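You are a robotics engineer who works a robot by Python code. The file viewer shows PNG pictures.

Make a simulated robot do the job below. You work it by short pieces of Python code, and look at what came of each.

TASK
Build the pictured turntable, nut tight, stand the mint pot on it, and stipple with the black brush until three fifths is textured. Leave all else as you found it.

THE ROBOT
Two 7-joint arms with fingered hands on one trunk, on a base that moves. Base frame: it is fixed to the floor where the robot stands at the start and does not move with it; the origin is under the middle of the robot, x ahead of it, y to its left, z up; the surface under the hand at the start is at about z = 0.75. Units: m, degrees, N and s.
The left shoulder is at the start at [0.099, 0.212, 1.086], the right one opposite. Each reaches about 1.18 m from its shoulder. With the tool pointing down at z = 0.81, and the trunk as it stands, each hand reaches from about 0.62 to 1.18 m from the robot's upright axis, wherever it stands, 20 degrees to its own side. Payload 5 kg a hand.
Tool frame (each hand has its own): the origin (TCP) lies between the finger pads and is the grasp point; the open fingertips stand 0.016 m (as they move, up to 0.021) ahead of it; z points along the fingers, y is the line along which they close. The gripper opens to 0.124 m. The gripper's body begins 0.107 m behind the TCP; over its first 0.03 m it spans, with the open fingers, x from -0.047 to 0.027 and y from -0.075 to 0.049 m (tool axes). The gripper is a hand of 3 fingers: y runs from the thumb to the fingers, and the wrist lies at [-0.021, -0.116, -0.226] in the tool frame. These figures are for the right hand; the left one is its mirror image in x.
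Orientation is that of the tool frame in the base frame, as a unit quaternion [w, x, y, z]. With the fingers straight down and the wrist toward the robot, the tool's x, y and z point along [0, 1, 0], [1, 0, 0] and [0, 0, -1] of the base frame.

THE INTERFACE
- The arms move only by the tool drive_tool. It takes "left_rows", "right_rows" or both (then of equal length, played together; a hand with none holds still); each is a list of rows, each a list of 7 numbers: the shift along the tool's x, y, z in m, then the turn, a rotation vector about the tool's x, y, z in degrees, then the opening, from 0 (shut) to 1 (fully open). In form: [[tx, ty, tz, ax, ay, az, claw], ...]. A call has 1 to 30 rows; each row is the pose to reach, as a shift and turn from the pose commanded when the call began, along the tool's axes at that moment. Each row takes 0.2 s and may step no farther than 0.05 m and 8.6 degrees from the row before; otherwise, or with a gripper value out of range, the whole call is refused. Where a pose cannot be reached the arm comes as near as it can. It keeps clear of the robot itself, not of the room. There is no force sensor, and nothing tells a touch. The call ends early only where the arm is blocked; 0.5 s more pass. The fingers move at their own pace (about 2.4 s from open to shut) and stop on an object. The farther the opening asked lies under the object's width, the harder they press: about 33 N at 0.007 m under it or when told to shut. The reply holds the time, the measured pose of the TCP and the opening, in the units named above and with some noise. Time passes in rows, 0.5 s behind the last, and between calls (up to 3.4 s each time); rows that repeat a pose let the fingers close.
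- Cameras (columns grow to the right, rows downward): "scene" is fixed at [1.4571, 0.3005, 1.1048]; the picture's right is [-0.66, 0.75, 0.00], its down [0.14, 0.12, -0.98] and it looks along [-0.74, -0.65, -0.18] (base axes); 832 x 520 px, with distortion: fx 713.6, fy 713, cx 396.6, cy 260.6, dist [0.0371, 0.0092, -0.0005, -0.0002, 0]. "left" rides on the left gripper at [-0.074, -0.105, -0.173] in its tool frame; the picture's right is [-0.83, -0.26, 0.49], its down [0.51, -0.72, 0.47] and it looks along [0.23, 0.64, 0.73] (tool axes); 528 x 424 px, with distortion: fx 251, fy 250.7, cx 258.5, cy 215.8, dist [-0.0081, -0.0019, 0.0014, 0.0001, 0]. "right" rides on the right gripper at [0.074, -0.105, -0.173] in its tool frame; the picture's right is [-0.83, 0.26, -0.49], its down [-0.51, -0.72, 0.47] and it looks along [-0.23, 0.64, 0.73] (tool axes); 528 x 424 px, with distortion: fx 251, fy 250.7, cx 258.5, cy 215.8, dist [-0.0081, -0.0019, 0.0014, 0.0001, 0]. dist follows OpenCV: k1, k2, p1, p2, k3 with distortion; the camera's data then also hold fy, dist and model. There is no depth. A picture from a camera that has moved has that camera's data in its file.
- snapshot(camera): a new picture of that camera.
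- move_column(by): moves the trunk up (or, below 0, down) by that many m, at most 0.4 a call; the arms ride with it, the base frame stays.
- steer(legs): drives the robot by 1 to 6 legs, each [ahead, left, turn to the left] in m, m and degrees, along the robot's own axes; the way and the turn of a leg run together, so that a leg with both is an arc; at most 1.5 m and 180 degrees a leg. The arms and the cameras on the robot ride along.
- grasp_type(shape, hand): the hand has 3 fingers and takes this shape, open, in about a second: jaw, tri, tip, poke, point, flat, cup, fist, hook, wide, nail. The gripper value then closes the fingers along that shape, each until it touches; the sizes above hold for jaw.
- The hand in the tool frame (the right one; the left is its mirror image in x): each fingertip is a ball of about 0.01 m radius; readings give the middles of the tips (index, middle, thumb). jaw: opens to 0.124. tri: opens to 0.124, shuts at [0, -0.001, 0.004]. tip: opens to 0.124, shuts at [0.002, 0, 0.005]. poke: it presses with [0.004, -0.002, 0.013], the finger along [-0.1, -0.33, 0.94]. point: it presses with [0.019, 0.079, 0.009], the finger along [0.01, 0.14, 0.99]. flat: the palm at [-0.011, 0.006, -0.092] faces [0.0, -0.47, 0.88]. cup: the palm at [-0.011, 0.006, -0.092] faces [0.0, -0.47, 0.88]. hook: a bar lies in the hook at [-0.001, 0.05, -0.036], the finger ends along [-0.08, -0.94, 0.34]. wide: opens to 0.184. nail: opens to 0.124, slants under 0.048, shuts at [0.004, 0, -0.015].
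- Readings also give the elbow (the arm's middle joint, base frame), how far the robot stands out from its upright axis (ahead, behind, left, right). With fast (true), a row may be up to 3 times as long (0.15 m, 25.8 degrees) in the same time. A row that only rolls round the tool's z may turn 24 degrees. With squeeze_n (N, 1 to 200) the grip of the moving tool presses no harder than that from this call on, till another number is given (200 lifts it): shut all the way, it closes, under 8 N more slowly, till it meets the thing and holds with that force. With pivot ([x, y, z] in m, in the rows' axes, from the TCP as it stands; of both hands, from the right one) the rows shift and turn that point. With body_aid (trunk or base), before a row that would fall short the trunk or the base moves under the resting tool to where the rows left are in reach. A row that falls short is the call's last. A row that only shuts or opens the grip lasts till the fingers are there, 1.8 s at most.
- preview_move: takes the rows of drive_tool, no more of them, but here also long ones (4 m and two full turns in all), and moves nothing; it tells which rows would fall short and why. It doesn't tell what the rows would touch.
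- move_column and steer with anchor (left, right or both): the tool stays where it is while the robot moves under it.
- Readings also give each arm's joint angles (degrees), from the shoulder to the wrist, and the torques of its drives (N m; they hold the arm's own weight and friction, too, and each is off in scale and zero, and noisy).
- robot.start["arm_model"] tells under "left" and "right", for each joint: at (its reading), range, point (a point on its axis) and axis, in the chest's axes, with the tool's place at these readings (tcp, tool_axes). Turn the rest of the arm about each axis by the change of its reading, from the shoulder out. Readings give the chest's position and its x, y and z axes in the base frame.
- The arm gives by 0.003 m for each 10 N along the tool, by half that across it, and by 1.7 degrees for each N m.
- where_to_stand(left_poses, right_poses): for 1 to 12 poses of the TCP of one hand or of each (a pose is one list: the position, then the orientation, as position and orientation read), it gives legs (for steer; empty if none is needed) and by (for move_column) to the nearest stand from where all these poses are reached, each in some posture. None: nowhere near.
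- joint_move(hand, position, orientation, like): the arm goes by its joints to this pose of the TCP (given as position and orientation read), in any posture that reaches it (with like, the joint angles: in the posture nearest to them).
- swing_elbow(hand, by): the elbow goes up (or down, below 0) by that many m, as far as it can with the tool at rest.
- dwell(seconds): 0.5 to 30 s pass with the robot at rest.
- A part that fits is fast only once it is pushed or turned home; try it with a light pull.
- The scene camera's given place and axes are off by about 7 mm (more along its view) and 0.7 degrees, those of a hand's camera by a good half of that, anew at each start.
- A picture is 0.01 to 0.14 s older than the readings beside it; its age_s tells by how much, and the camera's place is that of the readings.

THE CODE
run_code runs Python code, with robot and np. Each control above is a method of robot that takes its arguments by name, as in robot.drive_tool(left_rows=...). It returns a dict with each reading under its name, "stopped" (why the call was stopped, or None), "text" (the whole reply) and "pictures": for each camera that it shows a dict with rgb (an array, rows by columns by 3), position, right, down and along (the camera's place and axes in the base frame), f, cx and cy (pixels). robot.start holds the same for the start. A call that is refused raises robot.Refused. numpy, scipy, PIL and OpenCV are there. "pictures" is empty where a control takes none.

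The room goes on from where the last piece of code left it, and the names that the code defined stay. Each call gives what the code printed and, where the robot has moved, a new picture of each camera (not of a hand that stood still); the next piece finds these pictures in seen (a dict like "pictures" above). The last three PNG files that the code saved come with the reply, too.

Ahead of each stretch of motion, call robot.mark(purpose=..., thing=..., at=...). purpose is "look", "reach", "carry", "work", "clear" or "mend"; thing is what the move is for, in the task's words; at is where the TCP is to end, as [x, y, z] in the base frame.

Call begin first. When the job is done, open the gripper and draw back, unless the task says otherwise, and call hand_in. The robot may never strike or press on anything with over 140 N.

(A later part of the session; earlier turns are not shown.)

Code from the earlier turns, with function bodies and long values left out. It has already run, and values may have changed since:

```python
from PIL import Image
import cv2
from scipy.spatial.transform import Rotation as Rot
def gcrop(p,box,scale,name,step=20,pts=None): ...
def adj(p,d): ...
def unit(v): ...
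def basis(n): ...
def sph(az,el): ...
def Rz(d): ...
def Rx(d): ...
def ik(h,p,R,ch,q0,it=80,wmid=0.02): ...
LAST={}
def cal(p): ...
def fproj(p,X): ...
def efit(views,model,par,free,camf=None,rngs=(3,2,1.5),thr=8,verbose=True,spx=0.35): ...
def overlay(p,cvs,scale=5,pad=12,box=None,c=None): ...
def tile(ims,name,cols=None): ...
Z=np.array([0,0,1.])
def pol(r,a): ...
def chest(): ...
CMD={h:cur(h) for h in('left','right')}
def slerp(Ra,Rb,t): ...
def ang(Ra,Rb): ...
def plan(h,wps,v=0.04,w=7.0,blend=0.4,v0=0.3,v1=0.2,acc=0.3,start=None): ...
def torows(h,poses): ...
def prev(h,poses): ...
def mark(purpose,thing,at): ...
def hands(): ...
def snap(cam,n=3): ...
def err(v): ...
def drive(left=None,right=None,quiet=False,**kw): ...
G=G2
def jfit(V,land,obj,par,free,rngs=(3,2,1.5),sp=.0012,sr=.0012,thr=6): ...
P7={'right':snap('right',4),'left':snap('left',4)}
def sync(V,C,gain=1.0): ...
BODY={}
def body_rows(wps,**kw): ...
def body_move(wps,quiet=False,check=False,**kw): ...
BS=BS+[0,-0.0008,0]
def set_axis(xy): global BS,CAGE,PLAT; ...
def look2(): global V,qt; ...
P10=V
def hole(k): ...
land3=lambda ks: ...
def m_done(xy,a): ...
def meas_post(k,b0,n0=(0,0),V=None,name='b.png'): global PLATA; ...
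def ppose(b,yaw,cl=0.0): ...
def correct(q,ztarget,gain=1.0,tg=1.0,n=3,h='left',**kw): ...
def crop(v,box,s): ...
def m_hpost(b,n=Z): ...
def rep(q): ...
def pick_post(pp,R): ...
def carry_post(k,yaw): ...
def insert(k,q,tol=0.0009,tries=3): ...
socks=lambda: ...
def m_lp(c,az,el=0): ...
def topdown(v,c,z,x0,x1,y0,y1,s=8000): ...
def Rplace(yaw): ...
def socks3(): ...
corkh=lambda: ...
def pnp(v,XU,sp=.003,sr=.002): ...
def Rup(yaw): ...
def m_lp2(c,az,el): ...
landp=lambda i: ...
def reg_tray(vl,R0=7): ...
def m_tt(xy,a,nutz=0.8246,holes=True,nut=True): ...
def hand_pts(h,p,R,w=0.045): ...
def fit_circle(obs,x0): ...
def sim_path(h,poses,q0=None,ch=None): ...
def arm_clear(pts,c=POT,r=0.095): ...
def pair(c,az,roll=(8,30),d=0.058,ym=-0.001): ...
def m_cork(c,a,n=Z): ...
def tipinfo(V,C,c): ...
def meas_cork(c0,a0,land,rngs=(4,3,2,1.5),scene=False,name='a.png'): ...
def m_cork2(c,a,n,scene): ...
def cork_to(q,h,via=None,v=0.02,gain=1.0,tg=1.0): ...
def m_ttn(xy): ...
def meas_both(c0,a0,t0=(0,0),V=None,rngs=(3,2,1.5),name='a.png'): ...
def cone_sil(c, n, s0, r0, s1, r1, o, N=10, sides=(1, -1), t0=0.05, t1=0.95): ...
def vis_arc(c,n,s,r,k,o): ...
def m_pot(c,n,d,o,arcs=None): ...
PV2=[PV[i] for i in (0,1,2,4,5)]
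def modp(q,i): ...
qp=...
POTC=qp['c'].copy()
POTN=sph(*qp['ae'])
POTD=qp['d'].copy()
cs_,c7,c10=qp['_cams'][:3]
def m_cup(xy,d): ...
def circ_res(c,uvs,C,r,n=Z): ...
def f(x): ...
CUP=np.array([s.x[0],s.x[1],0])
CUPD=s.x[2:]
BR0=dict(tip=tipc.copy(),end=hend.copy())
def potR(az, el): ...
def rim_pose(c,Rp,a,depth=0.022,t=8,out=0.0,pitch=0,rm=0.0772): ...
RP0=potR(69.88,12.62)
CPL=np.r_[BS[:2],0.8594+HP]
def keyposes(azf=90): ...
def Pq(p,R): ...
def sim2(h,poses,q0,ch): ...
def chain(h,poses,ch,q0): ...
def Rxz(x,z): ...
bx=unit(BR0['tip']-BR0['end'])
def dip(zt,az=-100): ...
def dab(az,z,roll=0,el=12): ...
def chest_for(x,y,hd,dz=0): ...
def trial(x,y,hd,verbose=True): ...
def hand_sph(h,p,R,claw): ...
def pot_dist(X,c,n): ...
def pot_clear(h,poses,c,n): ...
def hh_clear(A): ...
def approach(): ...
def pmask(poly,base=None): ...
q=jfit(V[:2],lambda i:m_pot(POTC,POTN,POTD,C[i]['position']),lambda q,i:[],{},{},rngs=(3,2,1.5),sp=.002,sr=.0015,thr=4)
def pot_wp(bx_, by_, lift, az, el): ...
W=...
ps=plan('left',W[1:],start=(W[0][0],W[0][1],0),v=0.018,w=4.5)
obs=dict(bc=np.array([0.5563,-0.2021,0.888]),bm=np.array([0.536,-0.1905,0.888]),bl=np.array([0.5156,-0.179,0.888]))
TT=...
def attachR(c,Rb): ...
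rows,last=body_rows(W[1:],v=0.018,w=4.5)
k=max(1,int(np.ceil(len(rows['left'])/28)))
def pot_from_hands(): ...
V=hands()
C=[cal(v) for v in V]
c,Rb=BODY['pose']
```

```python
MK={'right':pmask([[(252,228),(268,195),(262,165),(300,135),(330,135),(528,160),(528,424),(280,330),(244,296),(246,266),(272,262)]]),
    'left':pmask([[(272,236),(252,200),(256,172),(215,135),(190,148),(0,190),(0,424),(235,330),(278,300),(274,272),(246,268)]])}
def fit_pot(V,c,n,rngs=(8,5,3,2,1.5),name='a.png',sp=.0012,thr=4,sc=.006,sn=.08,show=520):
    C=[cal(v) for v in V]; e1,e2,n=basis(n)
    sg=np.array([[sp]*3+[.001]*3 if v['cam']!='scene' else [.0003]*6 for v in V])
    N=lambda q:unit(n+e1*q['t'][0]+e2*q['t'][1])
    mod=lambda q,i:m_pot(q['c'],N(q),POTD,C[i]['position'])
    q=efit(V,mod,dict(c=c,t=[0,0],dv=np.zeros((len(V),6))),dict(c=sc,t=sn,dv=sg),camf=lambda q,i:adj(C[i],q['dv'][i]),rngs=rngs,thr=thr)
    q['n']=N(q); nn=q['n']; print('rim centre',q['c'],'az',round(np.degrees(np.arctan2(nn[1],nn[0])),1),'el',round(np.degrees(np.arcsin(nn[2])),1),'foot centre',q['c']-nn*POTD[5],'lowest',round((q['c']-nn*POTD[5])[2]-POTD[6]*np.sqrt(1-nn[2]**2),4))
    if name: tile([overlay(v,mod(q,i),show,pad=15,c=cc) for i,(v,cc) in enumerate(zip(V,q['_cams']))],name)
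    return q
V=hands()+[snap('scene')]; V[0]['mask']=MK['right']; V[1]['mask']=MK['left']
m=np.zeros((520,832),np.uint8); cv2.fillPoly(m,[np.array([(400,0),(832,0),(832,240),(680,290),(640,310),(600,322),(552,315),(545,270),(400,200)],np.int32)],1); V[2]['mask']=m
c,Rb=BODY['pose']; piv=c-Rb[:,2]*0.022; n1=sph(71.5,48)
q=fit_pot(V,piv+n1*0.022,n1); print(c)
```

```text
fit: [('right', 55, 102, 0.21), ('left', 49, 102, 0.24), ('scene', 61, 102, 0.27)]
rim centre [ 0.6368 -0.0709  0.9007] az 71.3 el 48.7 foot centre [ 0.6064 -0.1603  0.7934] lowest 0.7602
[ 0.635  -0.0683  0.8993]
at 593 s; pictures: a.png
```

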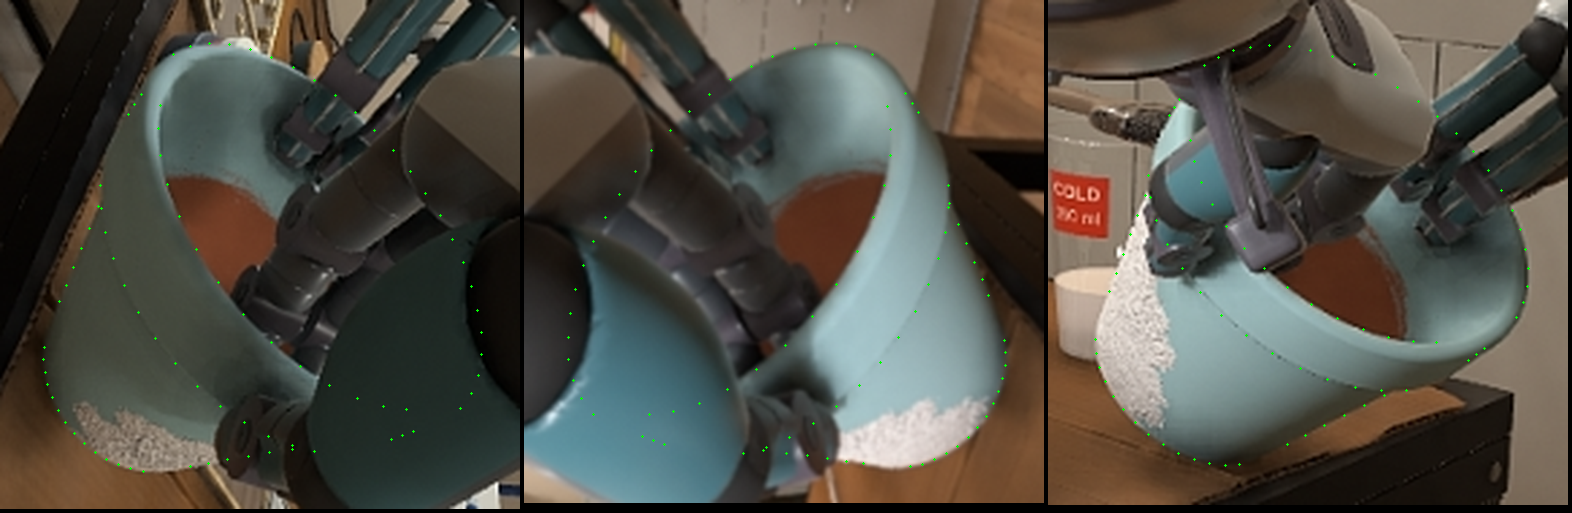

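```python
attachR(q['c'],potR(71.3,48.7))
body_move([pot_wp(0.660,-0.108,0.035,77,76),(np.array([0.675,-0.16,1.01]),potR(82,89)),(np.array([0.725,-0.185,1.04]),potR(85,89)),(CPL+Z*0.022,potR(88,89))],v=0.022,w=4.5,v0=0.4,check=True)
V=hands()+[snap('scene')]; V[0]['mask']=MK['right']; V[1]['mask']=MK['left']
c,Rb=BODY['pose']; q=fit_pot(V,c,Rb[:,2],rngs=(6,4,3,2,1.5)); print(c)
for h in CMD: print(h,LAST[h+'_fingertips'],LAST[h+'_joint torques'])
TQ_hang={h:(np.array(LAST[h+'_joint angles']),np.array(LAST[h+'_joint torques'])) for h in CMD}
```

```text
every row is in reach
t=597.7 left at [ 0.8996 -0.2464  1.0088] err mm [1.1 1.4 0.9] deg [ 0.  -0.3  0.1] w 0.0054 q [ 97.  58. -85.  88. -56.  59. 106.] el [1.26 0.14 1.26]
t=597.7 right at [ 0.7445 -0.2449  1.0076] err mm [ 1.4 -2.1  0. ] deg [ 0.1 -0.   0.2] w 0.0094 q [ 113.   25. -108.   85.  127.  -35.  -56.] el [0.27 0.04 1.34]
fit: [('right', 54, 102, 0.21), ('left', 55, 102, 0.22), ('scene', 94, 102, 0.28)]
rim centre [ 0.8244 -0.2451  1.0262] az 70.9 el 86.3 foot centre [ 0.8214 -0.2537  0.8836] lowest 0.8804
[ 0.8233 -0.2453  1.0254]
left [[-0.012, 0.0122, 0.0053], [0.0125, 0.0129, 0.0039], [-0.0003, -0.014, 0.0033]] [41.42, 5.74, 25.51, -0.09, 1.93, -0.53, 0.18]
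right [[0.0115, 0.0135, 0.004], [-0.0132, 0.0139, 0.0044], [0.001, -0.0119, 0.0021]] [51.7, 2.38, 21.12, -3.24, 0.74, 1.32, 0.24]
at 598 s; pictures: scene, right, left, a.png
```

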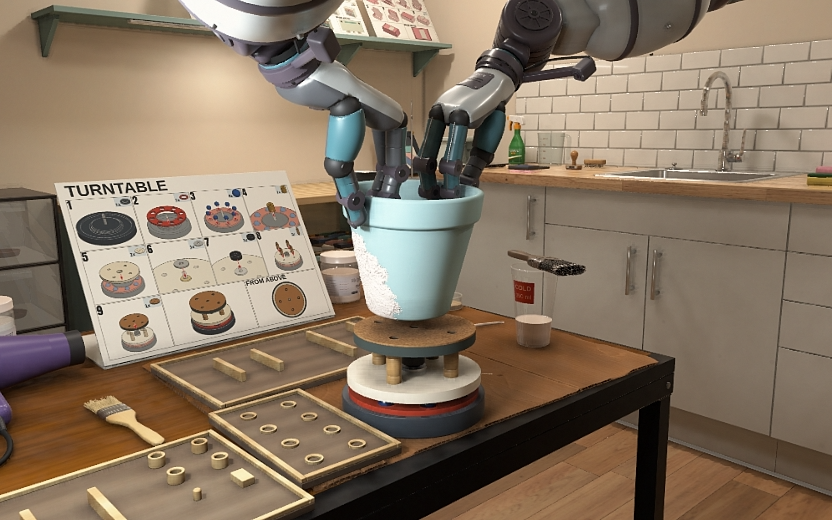

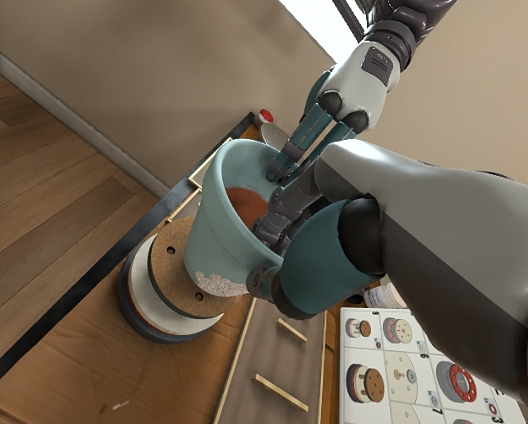

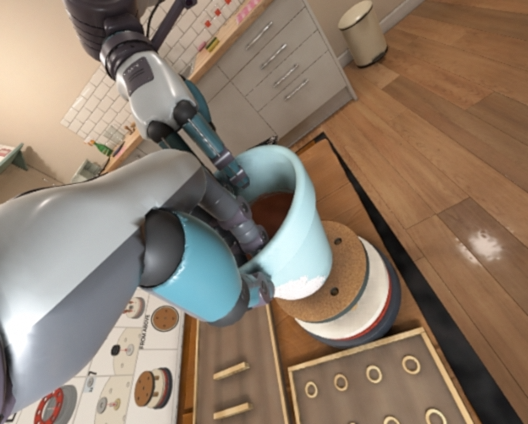

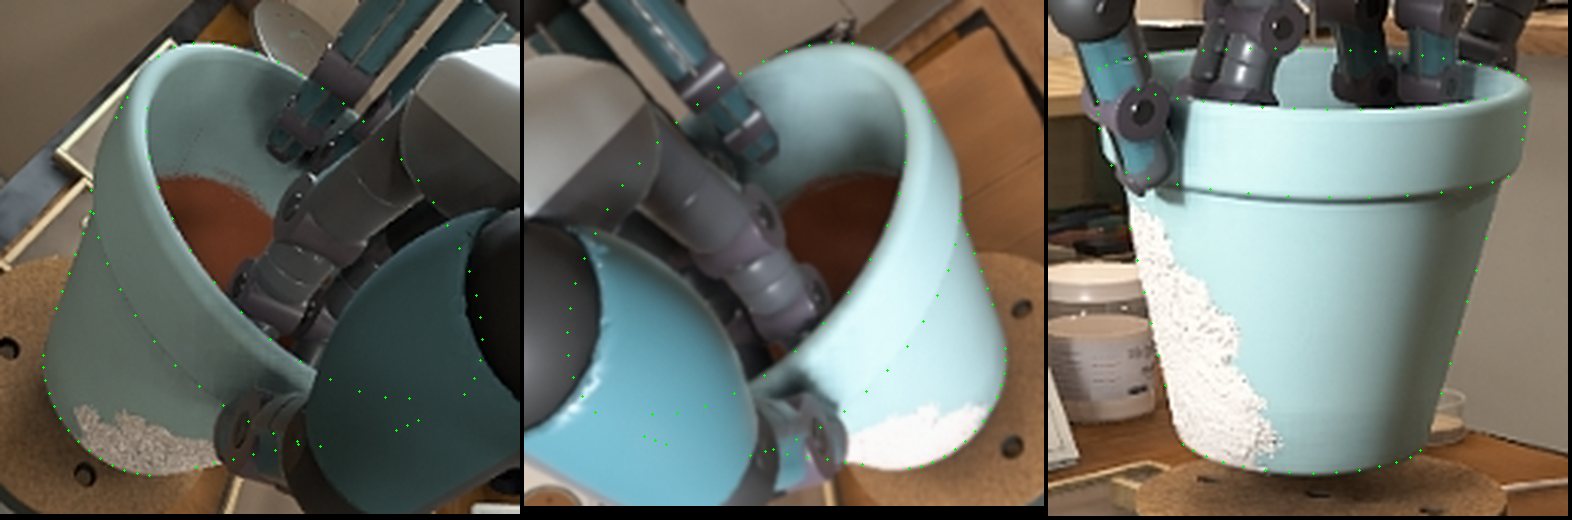

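```python
def m_ttb(xy,sc_,cork=True):
    B=np.array([xy[0],xy[1],0.]); cv=[('c',B+Z*0.8594,Z,G['corkd'][0],(-115,115) if not sc_ else (-100,100),30),('c',B+Z*0.8056,Z,0.082,(-75,75),20)]
    if sc_: cv+=[('c',B+Z*0.8458,Z,G['corkd'][0],(-80,80),20),('l',B+Z*0.757,B+Z*0.770,0.0874,4),('l',B+Z*0.847,B+Z*0.858,G['corkd'][0],3),('l',B+Z*0.794,B+Z*0.804,0.082,3)]
    return cv
def fit_pt(V,c,n,rngs=(4,3,2,1.5),name='a.png',sp=.0012,thr=4,sc=.004,sn=.03,show=520):
    C=[cal(v) for v in V]; e1,e2,n=basis(n)
    sg=np.array([[sp]*3+[.001]*3 if v['cam']!='scene' else [.0003]*6 for v in V])
    N=lambda q:unit(n+e1*q['t'][0]+e2*q['t'][1])
    mod=lambda q,i:m_pot(q['c'],N(q),POTD,C[i]['position'])+m_ttb(q['xy'],V[i]['cam']=='scene')
    q=efit(V,mod,dict(c=c,t=[0,0],xy=BS[:2],dv=np.zeros((len(V),6))),dict(c=sc,t=sn,xy=.001,dv=sg),camf=lambda q,i:adj(C[i],q['dv'][i]),rngs=rngs,thr=thr)
    q['n']=nn=N(q); f=q['c']-nn*POTD[5]; print('rim centre',q['c'],'tilt deg',np.degrees(nn[:2]).round(2),'axis',q['xy'],'foot-seat mm',((f-np.r_[q['xy'],0.8594])*1000).round(1))
    if name: tile([overlay(v,mod(q,i),show,pad=15,c=cc) for i,(v,cc) in enumerate(zip(V,q['_cams']))],name)
    return q
q=fit_pt(V,q['c'],q['n'],name=None)
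def lean(n): 
    ax=np.cross(Z,n); return Rot.from_rotvec(unit(ax)*np.arccos(n[2])).as_matrix()
RU=potR(88,90)
attachR(q['c'],lean(q['n'])@RU)
body_move([(np.r_[q['xy'],0.8594+POTD[5]+0.006],RU)],v=0.008,w=2)
V=hands()+[snap('scene')]; V[0]['mask']=MK['right']; V[1]['mask']=MK['left']
c,Rb=BODY['pose']; q=fit_pt(V,c,Rb[:,2])
```

```text
fit: [('right', 98, 152, 0.3), ('left', 90, 152, 0.33), ('scene', 169, 192, 0.37)]
rim centre [ 0.8241 -0.2457  1.0262] tilt deg [1.24 3.46] axis [ 0.8229 -0.244 ] foot-seat mm [ -1.9 -10.3  24.2]
t=599.3 left at [ 0.8981 -0.2446  0.9921] err mm [0.4 0.5 0.6] deg [-0.2  0.1  0.1] w 0.0054 q [ 97.  57. -86.  86. -56.  61. 107.] el [1.25 0.13 1.26]
t=599.3 right at [ 0.7432 -0.2424  0.9884] err mm [ 0.9 -2.5  0.3] deg [ 0.  -0.1  0.1] w 0.0094 q [ 109.   24. -106.   83.  129.  -38.  -58.] el [0.27 0.04 1.31]
fit: [('right', 96, 152, 0.28), ('left', 89, 152, 0.29), ('scene', 164, 192, 0.36)]
rim centre [ 0.8217 -0.2436  1.0073] tilt deg [-0.22  0.62] axis [ 0.8228 -0.2444] foot-seat mm [-0.5 -0.8  5. ]
at 599 s; pictures: scene, right, left, a.png
```

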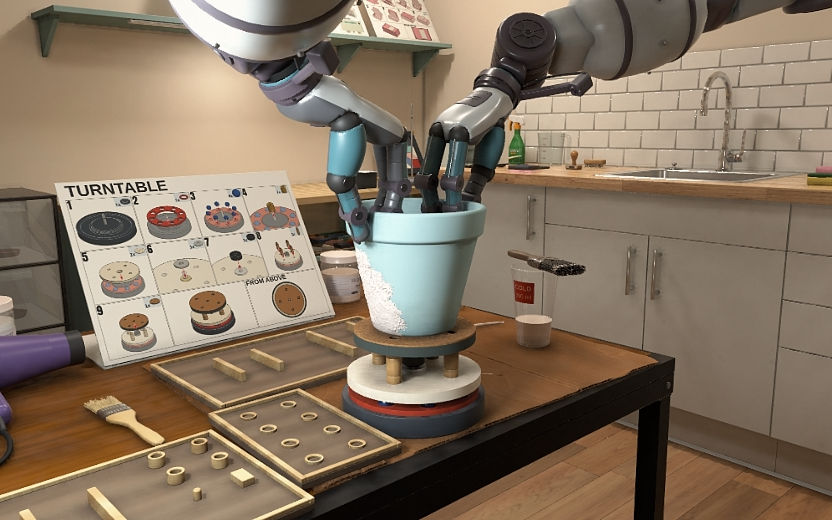

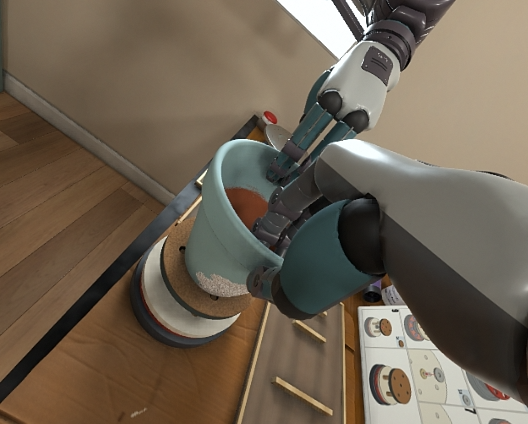

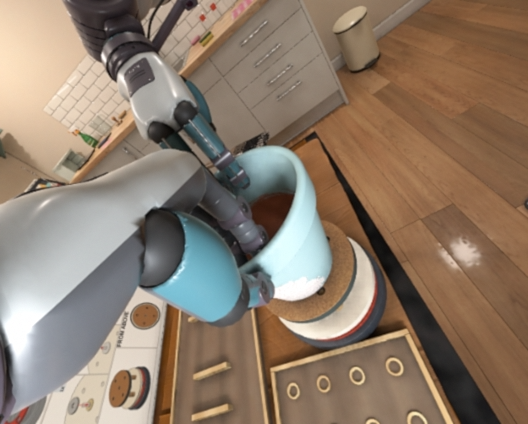

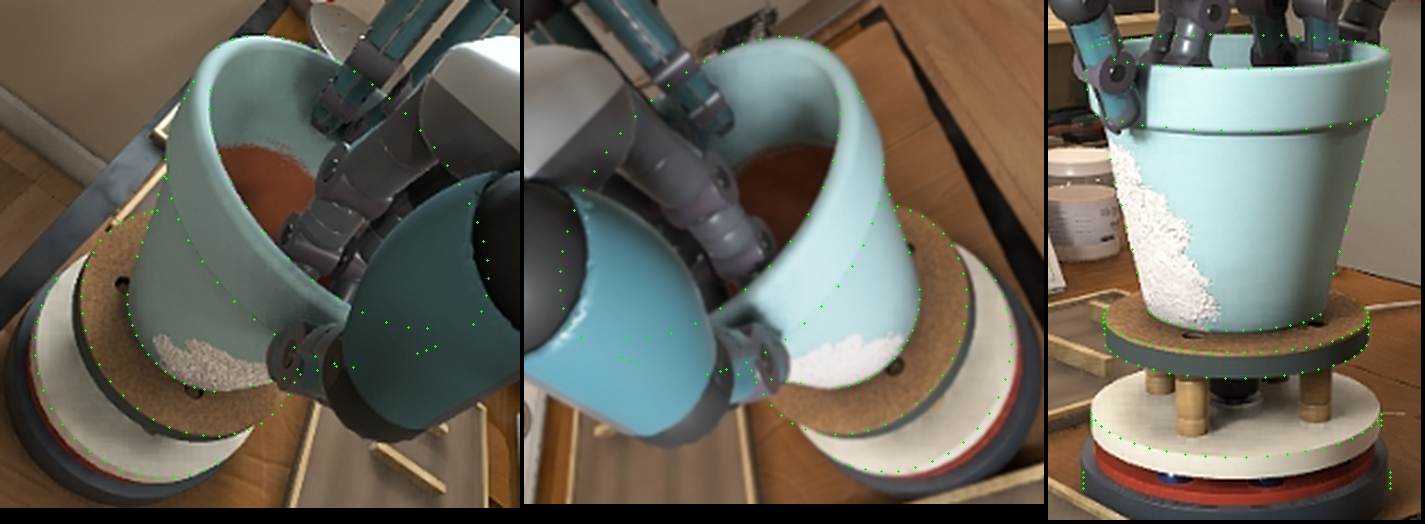

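```python
VA=V; qA=q
attachR(q['c'],lean(q['n'])@RU)
body_move([(np.r_[q['xy'],0.8594+POTD[5]-0.0018],RU)],v=0.003,w=2)
for h in CMD: print(h,np.round(LAST[h+'_joint torques'],2),TQ_hang[h][1])
V=hands()+[snap('scene',5)]; V[0]['mask']=MK['right']; V[1]['mask']=MK['left']
c,Rb=BODY['pose']; q=fit_pt(V,c+Z*0.0015,Z,name=None)
HB=POTD[5]-POTD[2]
def prad(h):
    h=np.asarray(h,float); return np.where(h<HB,POTD[6]+(POTD[4]-POTD[6])*h/HB,POTD[3]+(POTD[0]-POTD[3])*(h-HB)/POTD[2])
PH,HH=np.meshgrid(np.arange(0,360,0.5)+.25,np.arange(0.1425,0,-0.0005))
def unwrap(v,cam,c,Rp,dr=0.0):
    r=prad(HH)+dr; U=np.stack([np.cos(np.radians(PH)),np.sin(np.radians(PH)),0*PH],-1)
    X=(U*r[...,None]+np.array([0,0,1.])*(HH-POTD[5])[...,None])@Rp.T+c
    k=np.where(HH<HB,0.228,0.07); N=(U-np.array([0,0,1.])*k[...,None])/np.sqrt(1+k*k)[...,None]@Rp.T
    D=cam['position']-X; L=np.linalg.norm(D,axis=-1); cs=(D*N).sum(-1)/L
    uv=fproj(cam,X.reshape(-1,3)).reshape(PH.shape+(2,)).astype(np.float32); Hh,Ww=v['rgb'].shape[:2]
    ok=(uv[...,0]>1)&(uv[...,0]<Ww-2)&(uv[...,1]>1)&(uv[...,1]<Hh-2)&(cs>0.12)&((-D@cam['along'])>0.25*L)
    if v.get('mask') is not None: ok&=v['mask'][np.clip(uv[...,1],0,Hh-1).astype(int),np.clip(uv[...,0],0,Ww-1).astype(int)]==0
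    im=cv2.remap(v['rgb'],uv[...,0],uv[...,1],cv2.INTER_CUBIC)
    return im,np.where(ok,cs*cam['f']/L,0)
def mosaic(L):
    Wt=np.stack([w for im,w in L]); i=Wt.argmax(0); im=np.take_along_axis(np.stack([im for im,w in L]),i[None,...,None],0)[0].copy(); im[Wt.max(0)==0]=0; return im,Wt.max(0)>0
def showmap(im,name,s=2):
    im=np.array(Image.fromarray(im).resize((im.shape[1]*s,im.shape[0]*s),Image.LANCZOS))
    for a in range(0,360,20): cv2.putText(im,str(a),(a*2*s,12),0,0.4,(255,0,0),1); cv2.line(im,(a*2*s,14),(a*2*s,22),(255,0,0),1)
    for h in range(0,141,20): y=int((0.1425-h/1000)/0.0005*s); cv2.putText(im,str(h),(2,y),0,0.4,(255,0,0),1); cv2.line(im,(0,y),(30,y),(255,0,0),1)
    if name: Image.fromarray(im).save(name)
    return im
L0=[unwrap(PV2[i],qp['_cams'][i],POTC,RP0) for i in (0,1,2)]+[unwrap(V[i],q['_cams'][i],q['c'],RU) for i in range(3)]
im0,ok0=mosaic(L0); showmap(im0,'a.png');
```

```text
t=600.6 left at [ 0.8986 -0.2444  0.9888] err mm [-0.2  1.3  4.4] deg [-0.1  0.1  0.2] w 0.0055 q [ 96.  57. -86.  85. -55.  61. 106.] el [1.25 0.13 1.25]
t=600.6 right at [ 0.7438 -0.2425  0.9854] err mm [ 0.4 -2.   3.7] deg [-0.3 -0.1  0.1] w 0.0104 q [ 109.   24. -106.   82.  129.  -38.  -58.] el [0.28 0.03 1.31]
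left [37.4   7.   18.41 -1.18  0.78  0.02  0.02] [41.42  5.74 25.51 -0.09  1.93 -0.53  0.18]
right [46.42  2.27 15.77 -2.31  0.34 -0.01  0.03] [51.7   2.38 21.12 -3.24  0.74  1.32  0.24]
fit: [('right', 94, 152, 0.33), ('left', 87, 152, 0.26), ('scene', 164, 192, 0.39)]
rim centre [ 0.823  -0.2445  1.0057] tilt deg [0.08 0.06] axis [ 0.8238 -0.2435] foot-seat mm [-1.  -1.2  3.4]
at 601 s; pictures: scene, a.png
```

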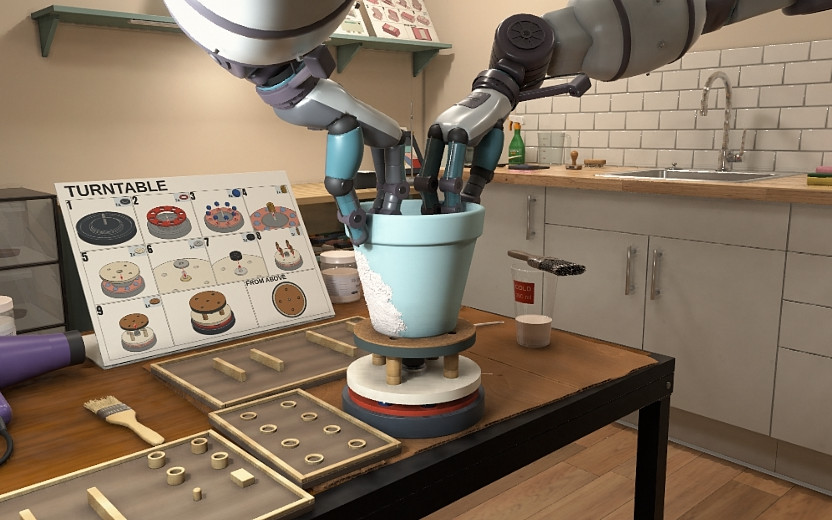

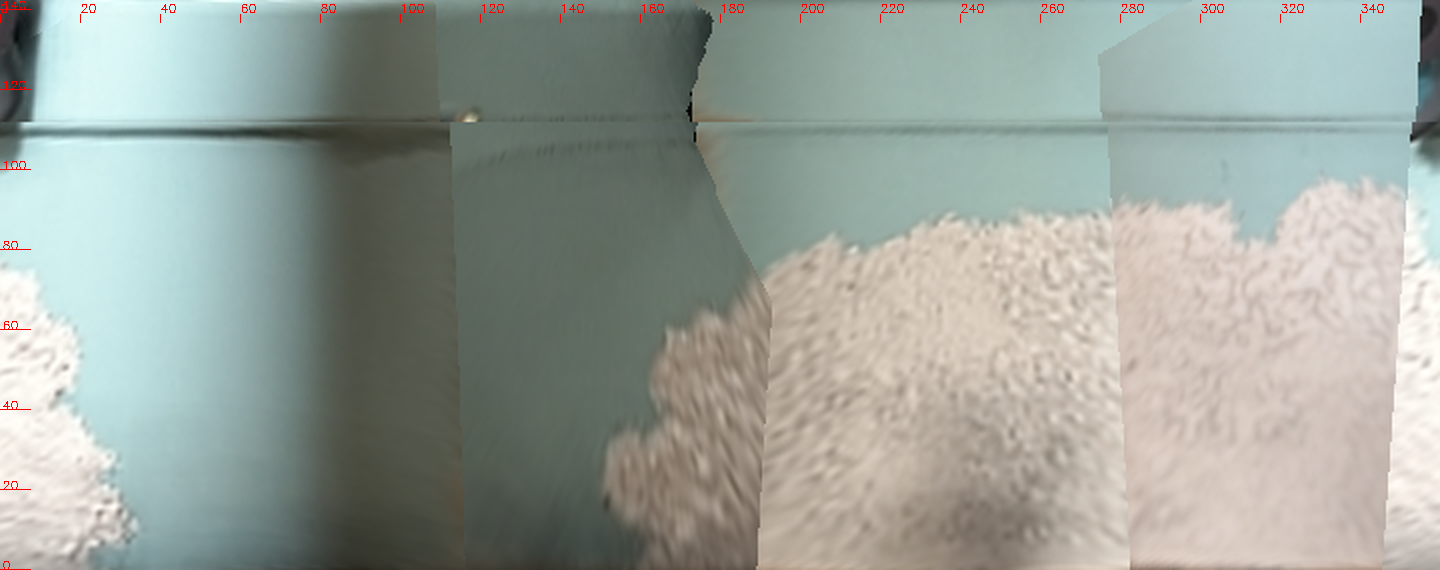

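```python
set_axis([0.8233,-0.2443]) if 'set_axis' in globals() else None
CP=np.array([0.823,-0.2445,1.0057])
def white(im):
    f=im.astype(float); return (f[...,0]-f[...,1])/(f.sum(-1)/3+1)>-0.045
def cover(mk):
    w=prad(HH); body=HH<HB; return round((mk*w).sum()/w.sum(),3),round((mk*w*body).sum()/(w*body).sum(),3)
mk0=white(im0)&(HH<0.1)&~((PH>34)&(PH<148)); print('share of wall, of body',cover(mk0))
ch=chest(); q0=np.array(LAST['left_joint angles'])
def orbit(p,R,a): return CP+Rz(a)@(p-CP),Rz(a)@R
for fam,qq in(('now',q0),('flip',ik('left',*CMD['left'],ch,q0+np.array([0,0,0,0,180,-2*q0[5],-180]),wmid=0.02)[0])):
    print(fam,qq.round())
    for rng_ in (range(0,131,10),range(0,-51,-10)):
        for a,(q_,e,m,pts) in zip(rng_,sim2('left',[orbit(*CMD['left'],a) for a in rng_],qq,ch)):
            if e>0.002: break
            print('  ',a,q_.round(),round(m),pts[3].round(2),pts[5].round(2))
```

```text
share of wall, of body (np.float64(0.324), np.float64(0.438))
now [ 96.  57. -86.  85. -55.  61. 106.]
   0 [ 95.  56. -85.  85. -56.  62. 106.] 53 [1.25 0.13 1.25] [ 1.04 -0.26  1.2 ]
   10 [ 95.  60. -85.  92. -61.  53. 118.] 52 [1.27 0.15 1.25] [ 1.04 -0.22  1.2 ]
   20 [ 95.  63. -87.  99. -69.  45. 133.] 39 [1.28 0.17 1.26] [ 1.03 -0.18  1.2 ]
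   30 [ 96.  66. -89. 105. -82.  39. 152.] 20 [1.3  0.19 1.27] [ 1.02 -0.15  1.2 ]
   0 [ 95.  56. -85.  85. -56.  62. 106.] 53 [1.25 0.13 1.25] [ 1.04 -0.26  1.2 ]
   -10 [ 95.  52. -83.  77. -54.  71.  97.] 44 [1.22 0.1  1.24] [ 1.03 -0.3   1.2 ]
   -20 [ 96.  47. -83.  70. -53.  80.  87.] 35 [1.19 0.08 1.24] [ 1.02 -0.33  1.2 ]
   -30 [ 98.  42. -85.  62. -52.  88.  78.] 27 [1.15 0.05 1.24] [ 1.   -0.37  1.2 ]
   -40 [100.  36. -88.  54. -52.  96.  68.] 19 [1.11 0.02 1.25] [ 0.98 -0.4   1.2 ]
   -50 [102.  30. -93.  46. -51. 102.  58.] 13 [1.07 0.   1.26] [ 0.95 -0.42  1.2 ]
flip [ 76.  52. -55.  85. 108. -73. -67.]
   0 [ 75.  52. -53.  85. 107. -74. -67.] 41 [1.23 0.14 1.16] [ 1.04 -0.26  1.2 ]
   10 [ 72.  55. -52.  92. 103. -66. -56.] 49 [1.25 0.17 1.16] [ 1.04 -0.22  1.2 ]
   20 [ 70.  59. -52.  99.  97. -59. -43.] 45 [1.27 0.19 1.16] [ 1.03 -0.18  1.2 ]
   30 [ 68.  61. -53. 105.  88. -53. -27.] 39 [1.28 0.21 1.17] [ 1.02 -0.15  1.2 ]
   40 [ 68.  63. -54. 111.  76. -50.  -9.] 33 [1.29 0.22 1.17] [ 1.   -0.12  1.2 ]
   50 [ 67.  63. -55. 116.  62. -52.  10.] 28 [1.29 0.22 1.17] [ 0.97 -0.09  1.2 ]
   60 [ 66.  62. -54. 120.  50. -57.  27.] 24 [1.29 0.22 1.16] [ 0.94 -0.06  1.2 ]
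   70 [ 65.  60. -55. 123.  40. -65.  41.] 21 [1.27 0.21 1.15] [ 0.91 -0.04  1.2 ]
   80 [ 66.  56. -56. 125.  33. -75.  53.] 19 [1.25 0.19 1.13] [ 0.87 -0.03  1.2 ]
   90 [ 68.  52. -59. 125.  28. -85.  63.] 19 [1.23 0.16 1.12] [ 0.84 -0.03  1.2 ]
   100 [ 71.  48. -62. 124.  25. -94.  72.] 20 [1.2  0.14 1.12] [ 0.8  -0.03  1.2 ]
   110 [  76.   44.  -67.  122.   24. -103.   82.] 12 [1.18 0.11 1.13] [ 0.76 -0.04  1.2 ]
   120 [  81.   40.  -73.  119.   27. -109.   93.] 6 [1.15 0.08 1.14] [ 0.73 -0.05  1.2 ]
   130 [  88.   37.  -81.  114.   33. -114.  106.] 1 [1.12 0.05 1.18] [ 0.69 -0.07  1.2 ]
   0 [ 75.  52. -53.  85. 107. -74. -67.] 41 [1.23 0.14 1.16] [ 1.04 -0.26  1.2 ]
   -10 [ 78.  47. -54.  77. 109. -82. -77.] 33 [1.2  0.11 1.16] [ 1.03 -0.3   1.2 ]
   -20 [ 82.  43. -57.  70. 111. -90. -87.] 25 [1.17 0.08 1.17] [ 1.02 -0.33  1.2 ]
   -30 [ 86.  39. -61.  62. 112. -97. -97.] 18 [1.14 0.06 1.18] [ 1.   -0.37  1.2 ]
   -40 [  91.   34.  -67.   54.  114. -103. -107.] 12 [1.11 0.03 1.2 ] [ 0.98 -0.4   1.2 ]
   -50 [  95.   29.  -73.   46.  114. -108. -118.] 7 [1.07 0.01 1.22] [ 0.95 -0.42  1.2 ]
at 601 s; pictures: none, as the robot has not moved
```

```python
GB=0.168; ZB=0.8594+0.003
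def dab(az,h,roll=60,gap=0.0,el=None):
    el=(12.8 if h<HB else 4) if el is None else el
    x=sph(az+180,el); tip=np.r_[CP[:2],CP[2]-POTD[5]+h]+pol(float(prad(h)),az)-x*gap
    return (tip-x*GB,Rxz(x,-Z)@Rx(roll))
def table_clear(h,p,R,cl=0.1):
    X,r=hand_sph(h,p,R,cl); ye=-0.08-(X[:,0]-0.6)*0.114; dy=np.maximum(X[:,1]-ye,0); dz=np.maximum(X[:,2]-0.756,0); dx=np.maximum(0.40-X[:,0],0)
    return (np.sqrt(dx**2+dy**2+dz**2)-r).min()
print(dab(180,0.03,60)[1].round(2))
gb=(BR0['tip']-bx*GB,Rxz(bx,-Z))
s0=chain('right',[CMD['right'],(gb[0]+Z*0.1,gb[1]),gb,(gb[0]+Z*0.1,gb[1]),dip(0.9,-90)],ch,LAST['right_joint angles'])
for q_,e,m,pts in s0: print(q_.round(),round(e,4),round(m),pts[3].round(2),pts[5].round(2))
for roll in(0,45,60,75,90):
    for az in(140,155,170,185,200):
        s=chain('right',[dip(0.9,-90),dab(az,0.128,roll,0.02),dab(az,0.03,roll),dab(az,0.03,roll,0.02)],ch,s0[-1][0])
        print(roll,az,[(round(x[2]) if x[1]<.002 else 'X') for x in s],s[1][0].round(),'el',s[1][3][3].round(2),'wr',s[1][3][5].round(2),'table',round(table_clear('right',*dab(az,0.03,roll)),3))
```

```text
[[ 0.98  0.19  0.11]
 [-0.   -0.5   0.87]
 [ 0.22 -0.84 -0.49]]
[ 91.  38. -71.  71.  97. -62. -37.] 0.0 48 [0.17 0.11 1.2 ] [ 0.33 -0.3   1.21]
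[ 82.  35. -67.  66.  94. -59. -42.] 0.0 54 [0.19 0.12 1.14] [ 0.33 -0.3   1.11]
[ 86.  37. -63.  71.  92. -66. -37.] 0.0 49 [0.18 0.12 1.18] [ 0.33 -0.3   1.21]
[ 54.  51. -49. 111.  14.  -8. -45.] 0.0 32 [0.1  0.3  1.07] [ 0.37 -0.05  1.09]
0 140 [5, 11, 19] [ 25.  -7. -27. 117. -30. -94.  56.] el [0.53 0.39 0.85] wr [0.67 0.03 1.07] table 0.083
0 155 [7, 16, 26] [ 30.   0. -23. 114. -13. -89.  45.] el [0.47 0.35 0.85] wr [ 0.61 -0.02  1.07] table 0.083
0 170 [13, 22, 33] [ 39.   9. -24. 106.   6. -83.  37.] el [0.39 0.29 0.88] wr [ 0.56 -0.08  1.07] table 0.083
0 185 [24, 33, 42] [ 50.  17. -31.  95.  25. -74.  29.] el [0.33 0.22 0.93] wr [ 0.52 -0.15  1.07] table 0.083
0 200 [31, 42, 43] [ 61.  19. -40.  80.  44. -65.  14.] el [0.31 0.15 0.99] wr [ 0.51 -0.24  1.07] table 0.083
45 140 ['X', 'X', 'X'] [  38.  -17.    0.  102.   -1. -115.   40.] el [0.59 0.28 0.89] wr [ 0.55 -0.11  1.09] table 0.073
45 155 ['X', 30, 39] [ 81.  34. -77.  90.  78. -77.  72.] el [0.21 0.12 1.13] wr [ 0.52 -0.19  1.09] table 0.073
45 170 [9, 29, 36] [ 85.  27. -79.  74.  85. -79.  49.] el [0.25 0.08 1.15] wr [ 0.52 -0.27  1.09] table 0.073
45 185 [16, 25, 31] [ 88.  17. -79.  53.  86. -84.  24.] el [0.33 0.04 1.16] wr [ 0.54 -0.35  1.09] table 0.073
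45 200 [18, 'X', 'X'] [ 93.  -8. -70.   5.  77. -87. -13.] el [0.54 0.01 1.2 ] wr [ 0.57 -0.41  1.09] table 0.073
60 140 [35, 42, 48] [ 85.  37. -88.  92. -85.  67. -96.] el [0.19 0.12 1.16] wr [ 0.51 -0.16  1.06] table 0.069
60 155 [2, 30, 36] [ 85.  30. -83.  77.  97. -79.  61.] el [0.23 0.09 1.14] wr [ 0.5  -0.25  1.06] table 0.069
60 170 [10, 23, 27] [ 89.  20. -86.  57. 100. -87.  37.] el [0.31 0.05 1.16] wr [ 0.51 -0.33  1.06] table 0.069
60 185 [11, 15, 14] [ 92.  -0. -84.  18.  94. -96.   6.] el [0.47 0.01 1.18] wr [ 0.55 -0.41  1.06] table 0.069
60 200 ['X', 'X', 'X'] [  91.   -3.  -73.   19.   77. -101.   -5.] el [0.49 0.01 1.18] wr [ 0.59 -0.41  1.09] table 0.069
75 140 [32, 37, 42] [  82.   33.  -84.   81.  -70.   73. -110.] el [0.21 0.12 1.13] wr [ 0.49 -0.21  1.02] table 0.055
75 155 [17, 26, 29] [  88.   24.  -90.   62.  -65.   86. -131.] el [0.27 0.07 1.15] wr [ 0.49 -0.3   1.02] table 0.055
75 170 [8, 12, 13] [  89.    8.  -88.   31.  108. -101.   24.] el [0.41 0.03 1.15] wr [ 0.52 -0.38  1.02] table 0.055
75 185 ['X', 'X', 'X'] [  91.    1.  -85.   22.   97. -108.    9.] el [0.46 0.02 1.17] wr [ 0.55 -0.4   1.05] table 0.055
75 200 ['X', 'X', 'X'] [  92.   -1.  -79.   23.   80. -113.   -3.] el [0.48 0.01 1.19] wr [ 0.6  -0.41  1.09] table 0.055
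90 140 [26, 30, 32] [  78.   29.  -82.   69.  -58.   83. -121.] el [0.24 0.11 1.1 ] wr [ 0.47 -0.25  0.96] table 0.037
90 155 [8, 15, 16] [  86.   16.  -92.   43.  -54.   99. -141.] el [0.34 0.05 1.13] wr [ 0.49 -0.34  0.96] table 0.037
90 170 ['X', 'X', 'X'] [  88.   -6. -100.    2.  -60.  115. -170.] el [0.52 0.03 1.14] wr [ 0.52 -0.39  0.99] table 0.037
90 185 ['X', 'X', 'X'] [  92.   -8.  -90.    3.   99. -115.   -1.] el [0.54 0.02 1.18] wr [ 0.56 -0.4   1.05] table 0.037
90 200 ['X', 'X', 'X'] [  93.   -4.  -82.   19.   79. -115.   -6.] el [0.5  0.01 1.19] wr [ 0.61 -0.41  1.09] table 0.037
at 601 s; pictures: none, as the robot has not moved
```

```python
def chain1(h,poses,ch,q0):
    out=[]; q=np.array(q0,float)
    for (p0,R0),(p1,R1) in zip(poses[:-1],poses[1:]):
        m=max(2,int(max(np.linalg.norm(p1-p0)/0.04,ang(R0,R1)/7)))
        s=sim_path(h,[(p0+(p1-p0)*(i+1)/m,slerp(R0,R1,(i+1)/m)) for i in range(m)],q,ch); q=s[-1][0]
        out.append((q,max(x[1] for x in s),min(x[2] for x in s),s[-1][3]))
    return out
for daz,rolls,azs in((-90,(-45,-60,-80),(160,175,190,205)),(-50,(60,75,90),(105,120,135,150))):
    s0=chain1('right',[CMD['right'],(gb[0]+Z*0.1,gb[1]),gb,(gb[0]+Z*0.1,gb[1]),dip(0.9,daz),dip(0.785,daz),dip(0.9,daz)],ch,LAST['right_joint angles'])
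    for q_,e,m,pts in s0[3:5]: print('dip',daz,q_.round(),round(e,4),round(m),pts[3].round(2),pts[5].round(2))
    for roll in rolls:
        for az in azs:
            s=chain1('right',[dip(0.9,daz),dab(az,0.128,roll,0.02),dab(az,0.03,roll),dab(az,0.03,roll,0.02),dip(0.9,daz)],ch,s0[-1][0])
            print(roll,az,'rot',round(ang(dip(0.9,daz)[1],dab(az,0.05,roll)[1])),[(round(x[2]) if x[1]<.002 else 'X') for x in s],s[1][0].round(),'el',s[1][3][3].round(2),'wr',s[1][3][5].round(2),'table',round(table_clear('right',*dab(az,0.03,roll)),3))
```

```text
dip -90 [ 62.  55. -60. 111. -31.  -9.   4.] 0.0 14 [0.08 0.28 1.11] [ 0.37 -0.05  1.09]
dip -90 [ 43.  44. -44. 102. -44.   2.   2.] 0.0 37 [0.14 0.33 1.  ] [ 0.37 -0.05  0.97]
-45 160 rot 117 [20, 23, 23, 27] [ 15.  -0. -28. 109. -65. -48.  72.] el [0.49 0.47 0.84] wr [0.66 0.07 0.93] table 0.075
-45 175 rot 111 [25, 29, 32, 32] [ 22.   8. -26. 106. -43. -36.  63.] el [0.41 0.42 0.84] wr [0.59 0.02 0.93] table 0.075
-45 190 rot 107 [32, 38, 42, 33] [ 33.  18. -32.  98. -20. -25.  56.] el [0.33 0.34 0.88] wr [ 0.53 -0.05  0.93] table 0.075
-45 205 rot 104 [33, 49, 50, 33] [ 49.  26. -46.  86.   2. -11.  50.] el [0.26 0.25 0.95] wr [ 0.49 -0.14  0.93] table 0.075
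-60 160 rot 111 [0, 0, 10, 13] [   9.  -14.  -18.  102. -110.  -31.  104.] el [0.59 0.51 0.86] wr [0.68 0.08 0.86] table 0.069
-60 175 rot 107 [22, 'X', 1, 6] [ 13. -23.   2. 100. -57.   5.  47.] el [0.65 0.47 0.87] wr [0.6  0.03 0.86] table 0.069
-60 190 rot 104 [33, 23, 24, 28] [ 23.  -0. -13.  93. -30.  -1.  43.] el [0.47 0.4  0.84] wr [ 0.54 -0.04  0.86] table 0.058
-60 205 rot 103 [34, 38, 38, 33] [ 38.  15. -28.  81.  -9.   6.  43.] el [0.35 0.3  0.88] wr [ 0.49 -0.12  0.86] table 0.052
-80 160 rot 106 ['X', 'X', 1, 4] [ 10. -23.  -6.  87.  14.  45. -28.] el [0.66 0.49 0.88] wr [0.69 0.06 0.78] table 0.044
-80 175 rot 104 [3, 'X', 0, 4] [ 16. -23.   5.  86. -17.  35.   6.] el [0.65 0.45 0.87] wr [0.61 0.02 0.78] table 0.025
-80 190 rot 103 [21, 12, 13, 16] [ 24. -11.  -2.  80. -17.  32.  22.] el [0.55 0.39 0.85] wr [ 0.56 -0.05  0.78] table -0.017
-80 205 rot 104 [34, 25, 26, 29] [ 35.   2. -16.  68.  -7.  34.  30.] el [0.45 0.31 0.87] wr [ 0.52 -0.12  0.78] table -0.033
dip -50 [  59.   45.  -41.   86.  143.  -57. -172.] 0.0054 0 [0.13 0.25 1.06] [ 0.26 -0.18  1.09]
dip -50 [  47.   31.  -22.   77.  125.  -69. -172.] 0.014 0 [0.22 0.26 0.96] [ 0.26 -0.18  0.97]
60 105 rot 130 ['X', 'X', 1, 'X'] [ 123.   15. -143.  114.   56.  -16. -172.] el [0.33 0.02 1.4 ] wr [ 0.62 -0.    1.06] table 0.082
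60 120 rot 138 ['X', 'X', 'X', 'X'] [  96.   40. -109.  110.   83.  -45. -172.] el [0.16 0.12 1.22] wr [ 0.54 -0.04  1.05] table 0.071
60 135 rot 147 ['X', 'X', 'X', 'X'] [  74.   44.  -78.  104.   85.  -68. -172.] el [0.14 0.19 1.11] wr [ 0.48 -0.09  1.05] table 0.069
60 150 rot 155 ['X', 'X', 'X', 'X'] [  70.   42.  -67.   95.   87.  -82. -172.] el [0.16 0.19 1.09] wr [ 0.44 -0.15  1.06] table 0.069
75 105 rot 123 ['X', 'X', 0, 'X'] [ 105.   32. -127.  111.   85.  -17. -172.] el [0.21 0.07 1.27] wr [ 0.56 -0.01  1.01] table 0.069
75 120 rot 130 ['X', 'X', 'X', 'X'] [  59.   41.  -65.  106.   86.  -66. -172.] el [0.16 0.24 1.03] wr [ 0.49 -0.05  1.01] table 0.057
75 135 rot 138 ['X', 'X', 'X', 'X'] [  53.   36.  -48.   97.   87.  -88. -172.] el [0.19 0.25 1.  ] wr [ 0.44 -0.12  1.01] table 0.055
75 150 rot 147 ['X', 'X', 'X', 'X'] [  59.   33.  -47.   85.   89. -101. -172.] el [0.21 0.2  1.01] wr [ 0.41 -0.19  1.02] table 0.055
90 105 rot 117 ['X', 'X', 'X', 'X'] [  50.   39.  -63.  107.   88.  -51. -172.] el [0.18 0.27 0.99] wr [ 0.52 -0.    0.95] table 0.047
90 120 rot 123 ['X', 'X', 'X', 'X'] [  39.   30.  -37.  100.   88.  -84. -172.] el [0.24 0.32 0.92] wr [ 0.46 -0.07  0.96] table 0.037
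90 135 rot 130 ['X', 'X', 'X', 'X'] [  44.   25.  -31.   88.   88. -104. -172.] el [0.27 0.27 0.93] wr [ 0.42 -0.14  0.97] table 0.037
90 150 rot 138 ['X', 'X', 'X', 'X'] [  60.   19.  -39.   59.   94. -115. -172.] el [0.31 0.16 0.99] wr [ 0.42 -0.27  0.94] table 0.037
at 601 s; pictures: none, as the robot has not moved
```

```python
mark('reach','black brush',gb[0])
p,R=CMD['right']; pl,Rl=CMD['left']
rr=[(p+Z*0.002,R,0.12),(p+Z*0.003,R,0.22),(p+Z*0.004,R,0.30)]
rr+=plan('right',[(p+Z*0.062,R,0.32),(np.array([0.58,-0.30,1.04]),slerp(R,gb[1],0.6),0.32),(gb[0]+Z*0.055,gb[1],0.32)],v=0.04,start=rr[-1])
print((pot_clear('right',rr,CP,Z)*1000).round()); prev('right',rr)
drive(right=rr,left=[(pl+Z*0.002,Rl,0.0),(pl+Z*0.0035,Rl,0.0)])
V=hands()+[snap('scene',5)]; err(V[0])
gcrop(V[0],(120,130,340,380),4,'a.png',step=20,pts=fproj(cal(V[0]),np.array([BR0['end']+bx*s for s in np.arange(0,0.206,0.01)])))
```

```text
[ -3.   3.   8.  11.  16.  28.  31.  56.  88. 121. 150. 178. 205. 230. 246. 252.]
every row is in reach
right fingertips at the last pose, as now bent (base frame): [[0.467, -0.332, 0.936], [0.455, -0.354, 0.935], [0.439, -0.329, 0.937]]
t=605.0 left at [ 0.8988 -0.2455  0.9881] err mm [0.  0.2 0.2] deg [-0.1  0.3  0.1] w 0.0048 q [ 97.  57. -87.  85. -55.  61. 106.] el [1.25 0.13 1.26]
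t=605.0 right at [ 0.4494 -0.3348  0.9385] err mm [ 1.8 -1.5 -0.8] deg [-0.2 -0.4  0.3] w 0.036 q [ 110.   37. -112.   69.  130.  -42.  -50.] el [0.18 0.09 1.31]
right tcp [ 0.4471 -0.3348  0.9387] - cmd mm [-0.5 -1.5 -0.6] deg [-0.06 -0.15  0.21]
at 605 s; pictures: scene, right, a.png
```

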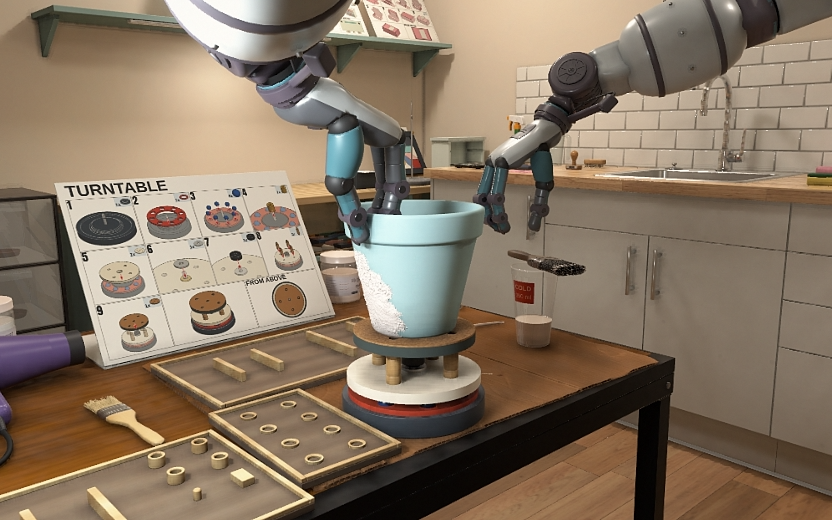

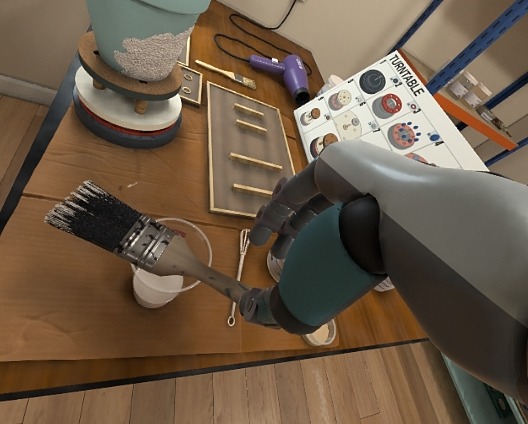

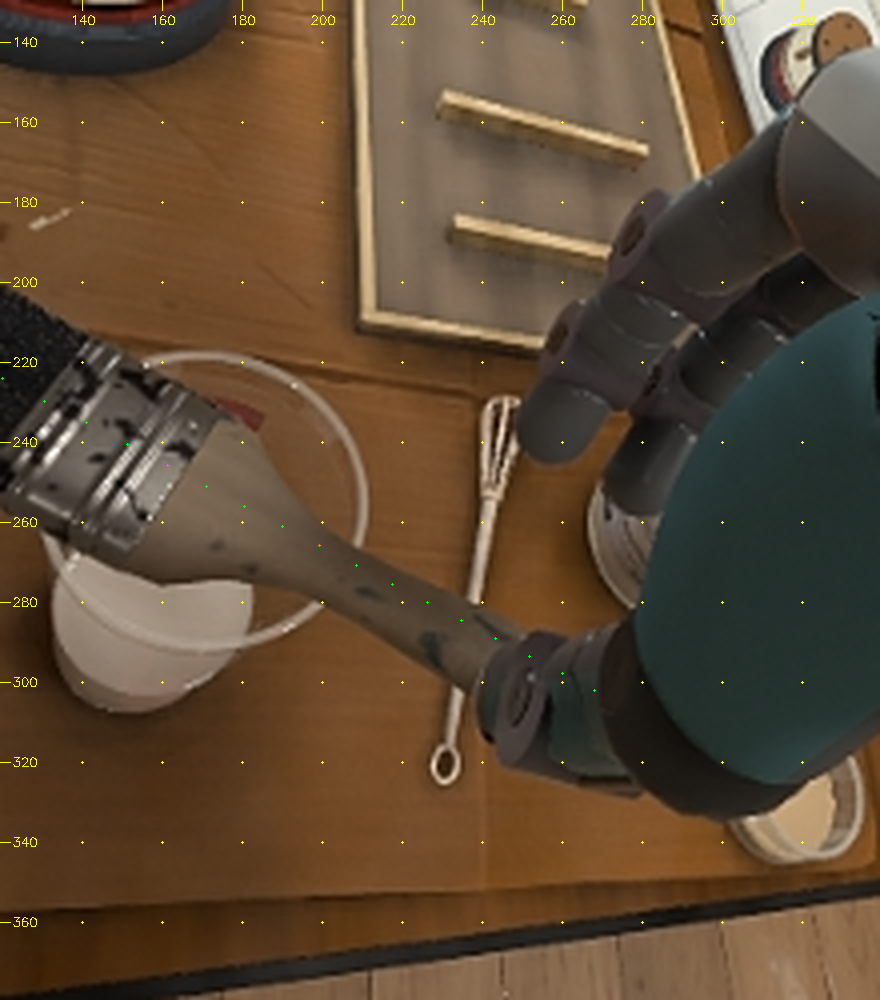

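```python
VB=[V[0],V[2],P7['right'],P10[1]]
VB[0]['mask']=pmask([[(246,232),(270,185),(330,135),(528,160),(528,424),(260,345),(234,320),(234,290),(274,280),(276,262)]]); VB[1]['mask']=None
CB=[cal(VB[0]),cal(VB[1]),c7,c10]
SS=np.array([0.066,0.092,0.130,0.140,0.160,0.180,0.196])
def brush_frame(q):
    x=sph(*q['ae']); u=unit(np.cross(Z,x)); w=np.cross(x,u); r=np.radians(q['ae2'][0]); return x,u*np.cos(r)+w*np.sin(r),w*np.cos(r)-u*np.sin(r)
def m_brush(tip,x,u,w,A,B,o,segs=((0,1,5),(2,3,2),(3,4,4),(4,5,4),(5,6,3))):
    cv=[]
    def sil(i,sg):
        c=tip-x*SS[i]; d=o-c; nn=unit(np.cross(x,d))*sg; a,b=nn@u,nn@w; k=np.sqrt((A[i]*a)**2+(B[i]*b)**2); return c+(u*A[i]**2*a+w*B[i]**2*b)/k
    for i,j,N in segs:
        for sg in(1,-1): cv.append(('l',sil(i,sg),sil(j,sg),0.0,N))
    return cv
def m_cup2(xy,i): 
    B=np.array([xy[0],xy[1],0]); return [('c',B+Z*CUPD[2],Z,CUPD[3],'all',40),('c',B+Z*0.7545,Z,CUPD[5],'near',14),('c',B+Z*CUPD[0],Z,CUPD[1]+0.0009,'all',40)]
par=dict(g=BR0['tip']-bx*GB,ae=[58.26,2.3],ae2=[0.],A=[.02,.02,.0058,.006,.008,.0088,.0075],B=[.007,.007,.005,.005,.0055,.0055,.005],xy=CUP[:2],dv=np.zeros((4,6)))
sg=np.array([[.0012]*3+[.001]*3,[.0003]*6,[.0007]*3+[.0007]*3,[.0007]*3+[.0007]*3])
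def modb(q,i):
    x,u,w=brush_frame(q); return m_brush(q['g']+x*GB,x,u,w,q['A'],q['B'],CB[i]['position'])+m_cup2(q['xy'],i)+(m_ttb(BS[:2],False)+m_pot(CP,Z,POTD,CB[i]['position']) if i<2 else [])
qb=efit(VB,modb,par,dict(g=.002,ae=1.5,ae2=2,A=.0015,B=.0015,xy=.001,dv=sg),camf=lambda q,i:adj(CB[i],q['dv'][i]),rngs=(3,2,1.5),thr=5)
print(qb['g'],par['g'],qb['ae'],qb['ae2'],'\nA',qb['A'],'\nB',qb['B'],qb['xy'],qb['_sd']['g'])
sync(VB[:1],qb['_cams'][:1],0)
x,u,w=brush_frame(qb)
tile([overlay(v,m_brush(qb['g']+x*GB,x,u,w,qb['A'],qb['B'],c['position'])+m_cup2(qb['xy'],0),640,pad=10,c=c) for v,c in zip(VB,qb['_cams'])],'a.png',2)
```

```text
fit: [('right', 215, 318, 0.24), ('scene', 288, 318, 0.25), ('right', 148, 166, 0.26), ('left', 127, 166, 0.19)]
[ 0.4479 -0.3333  0.8826] [ 0.4476 -0.3333  0.8843] [57.0405  2.529 ] [-0.2] 
A [0.0205 0.0204 0.0066 0.0067 0.0083 0.0094 0.0076] 
B [0.0084 0.0077 0.0039 0.0038 0.004  0.0037 0.0041] [ 0.4908 -0.2765] [0.001  0.0015 0.0002]
right true-cmd [ 1.9 -2.4  0.1] [-0.08 -0.22  0.2 ]
at 605 s; pictures: a.png
```

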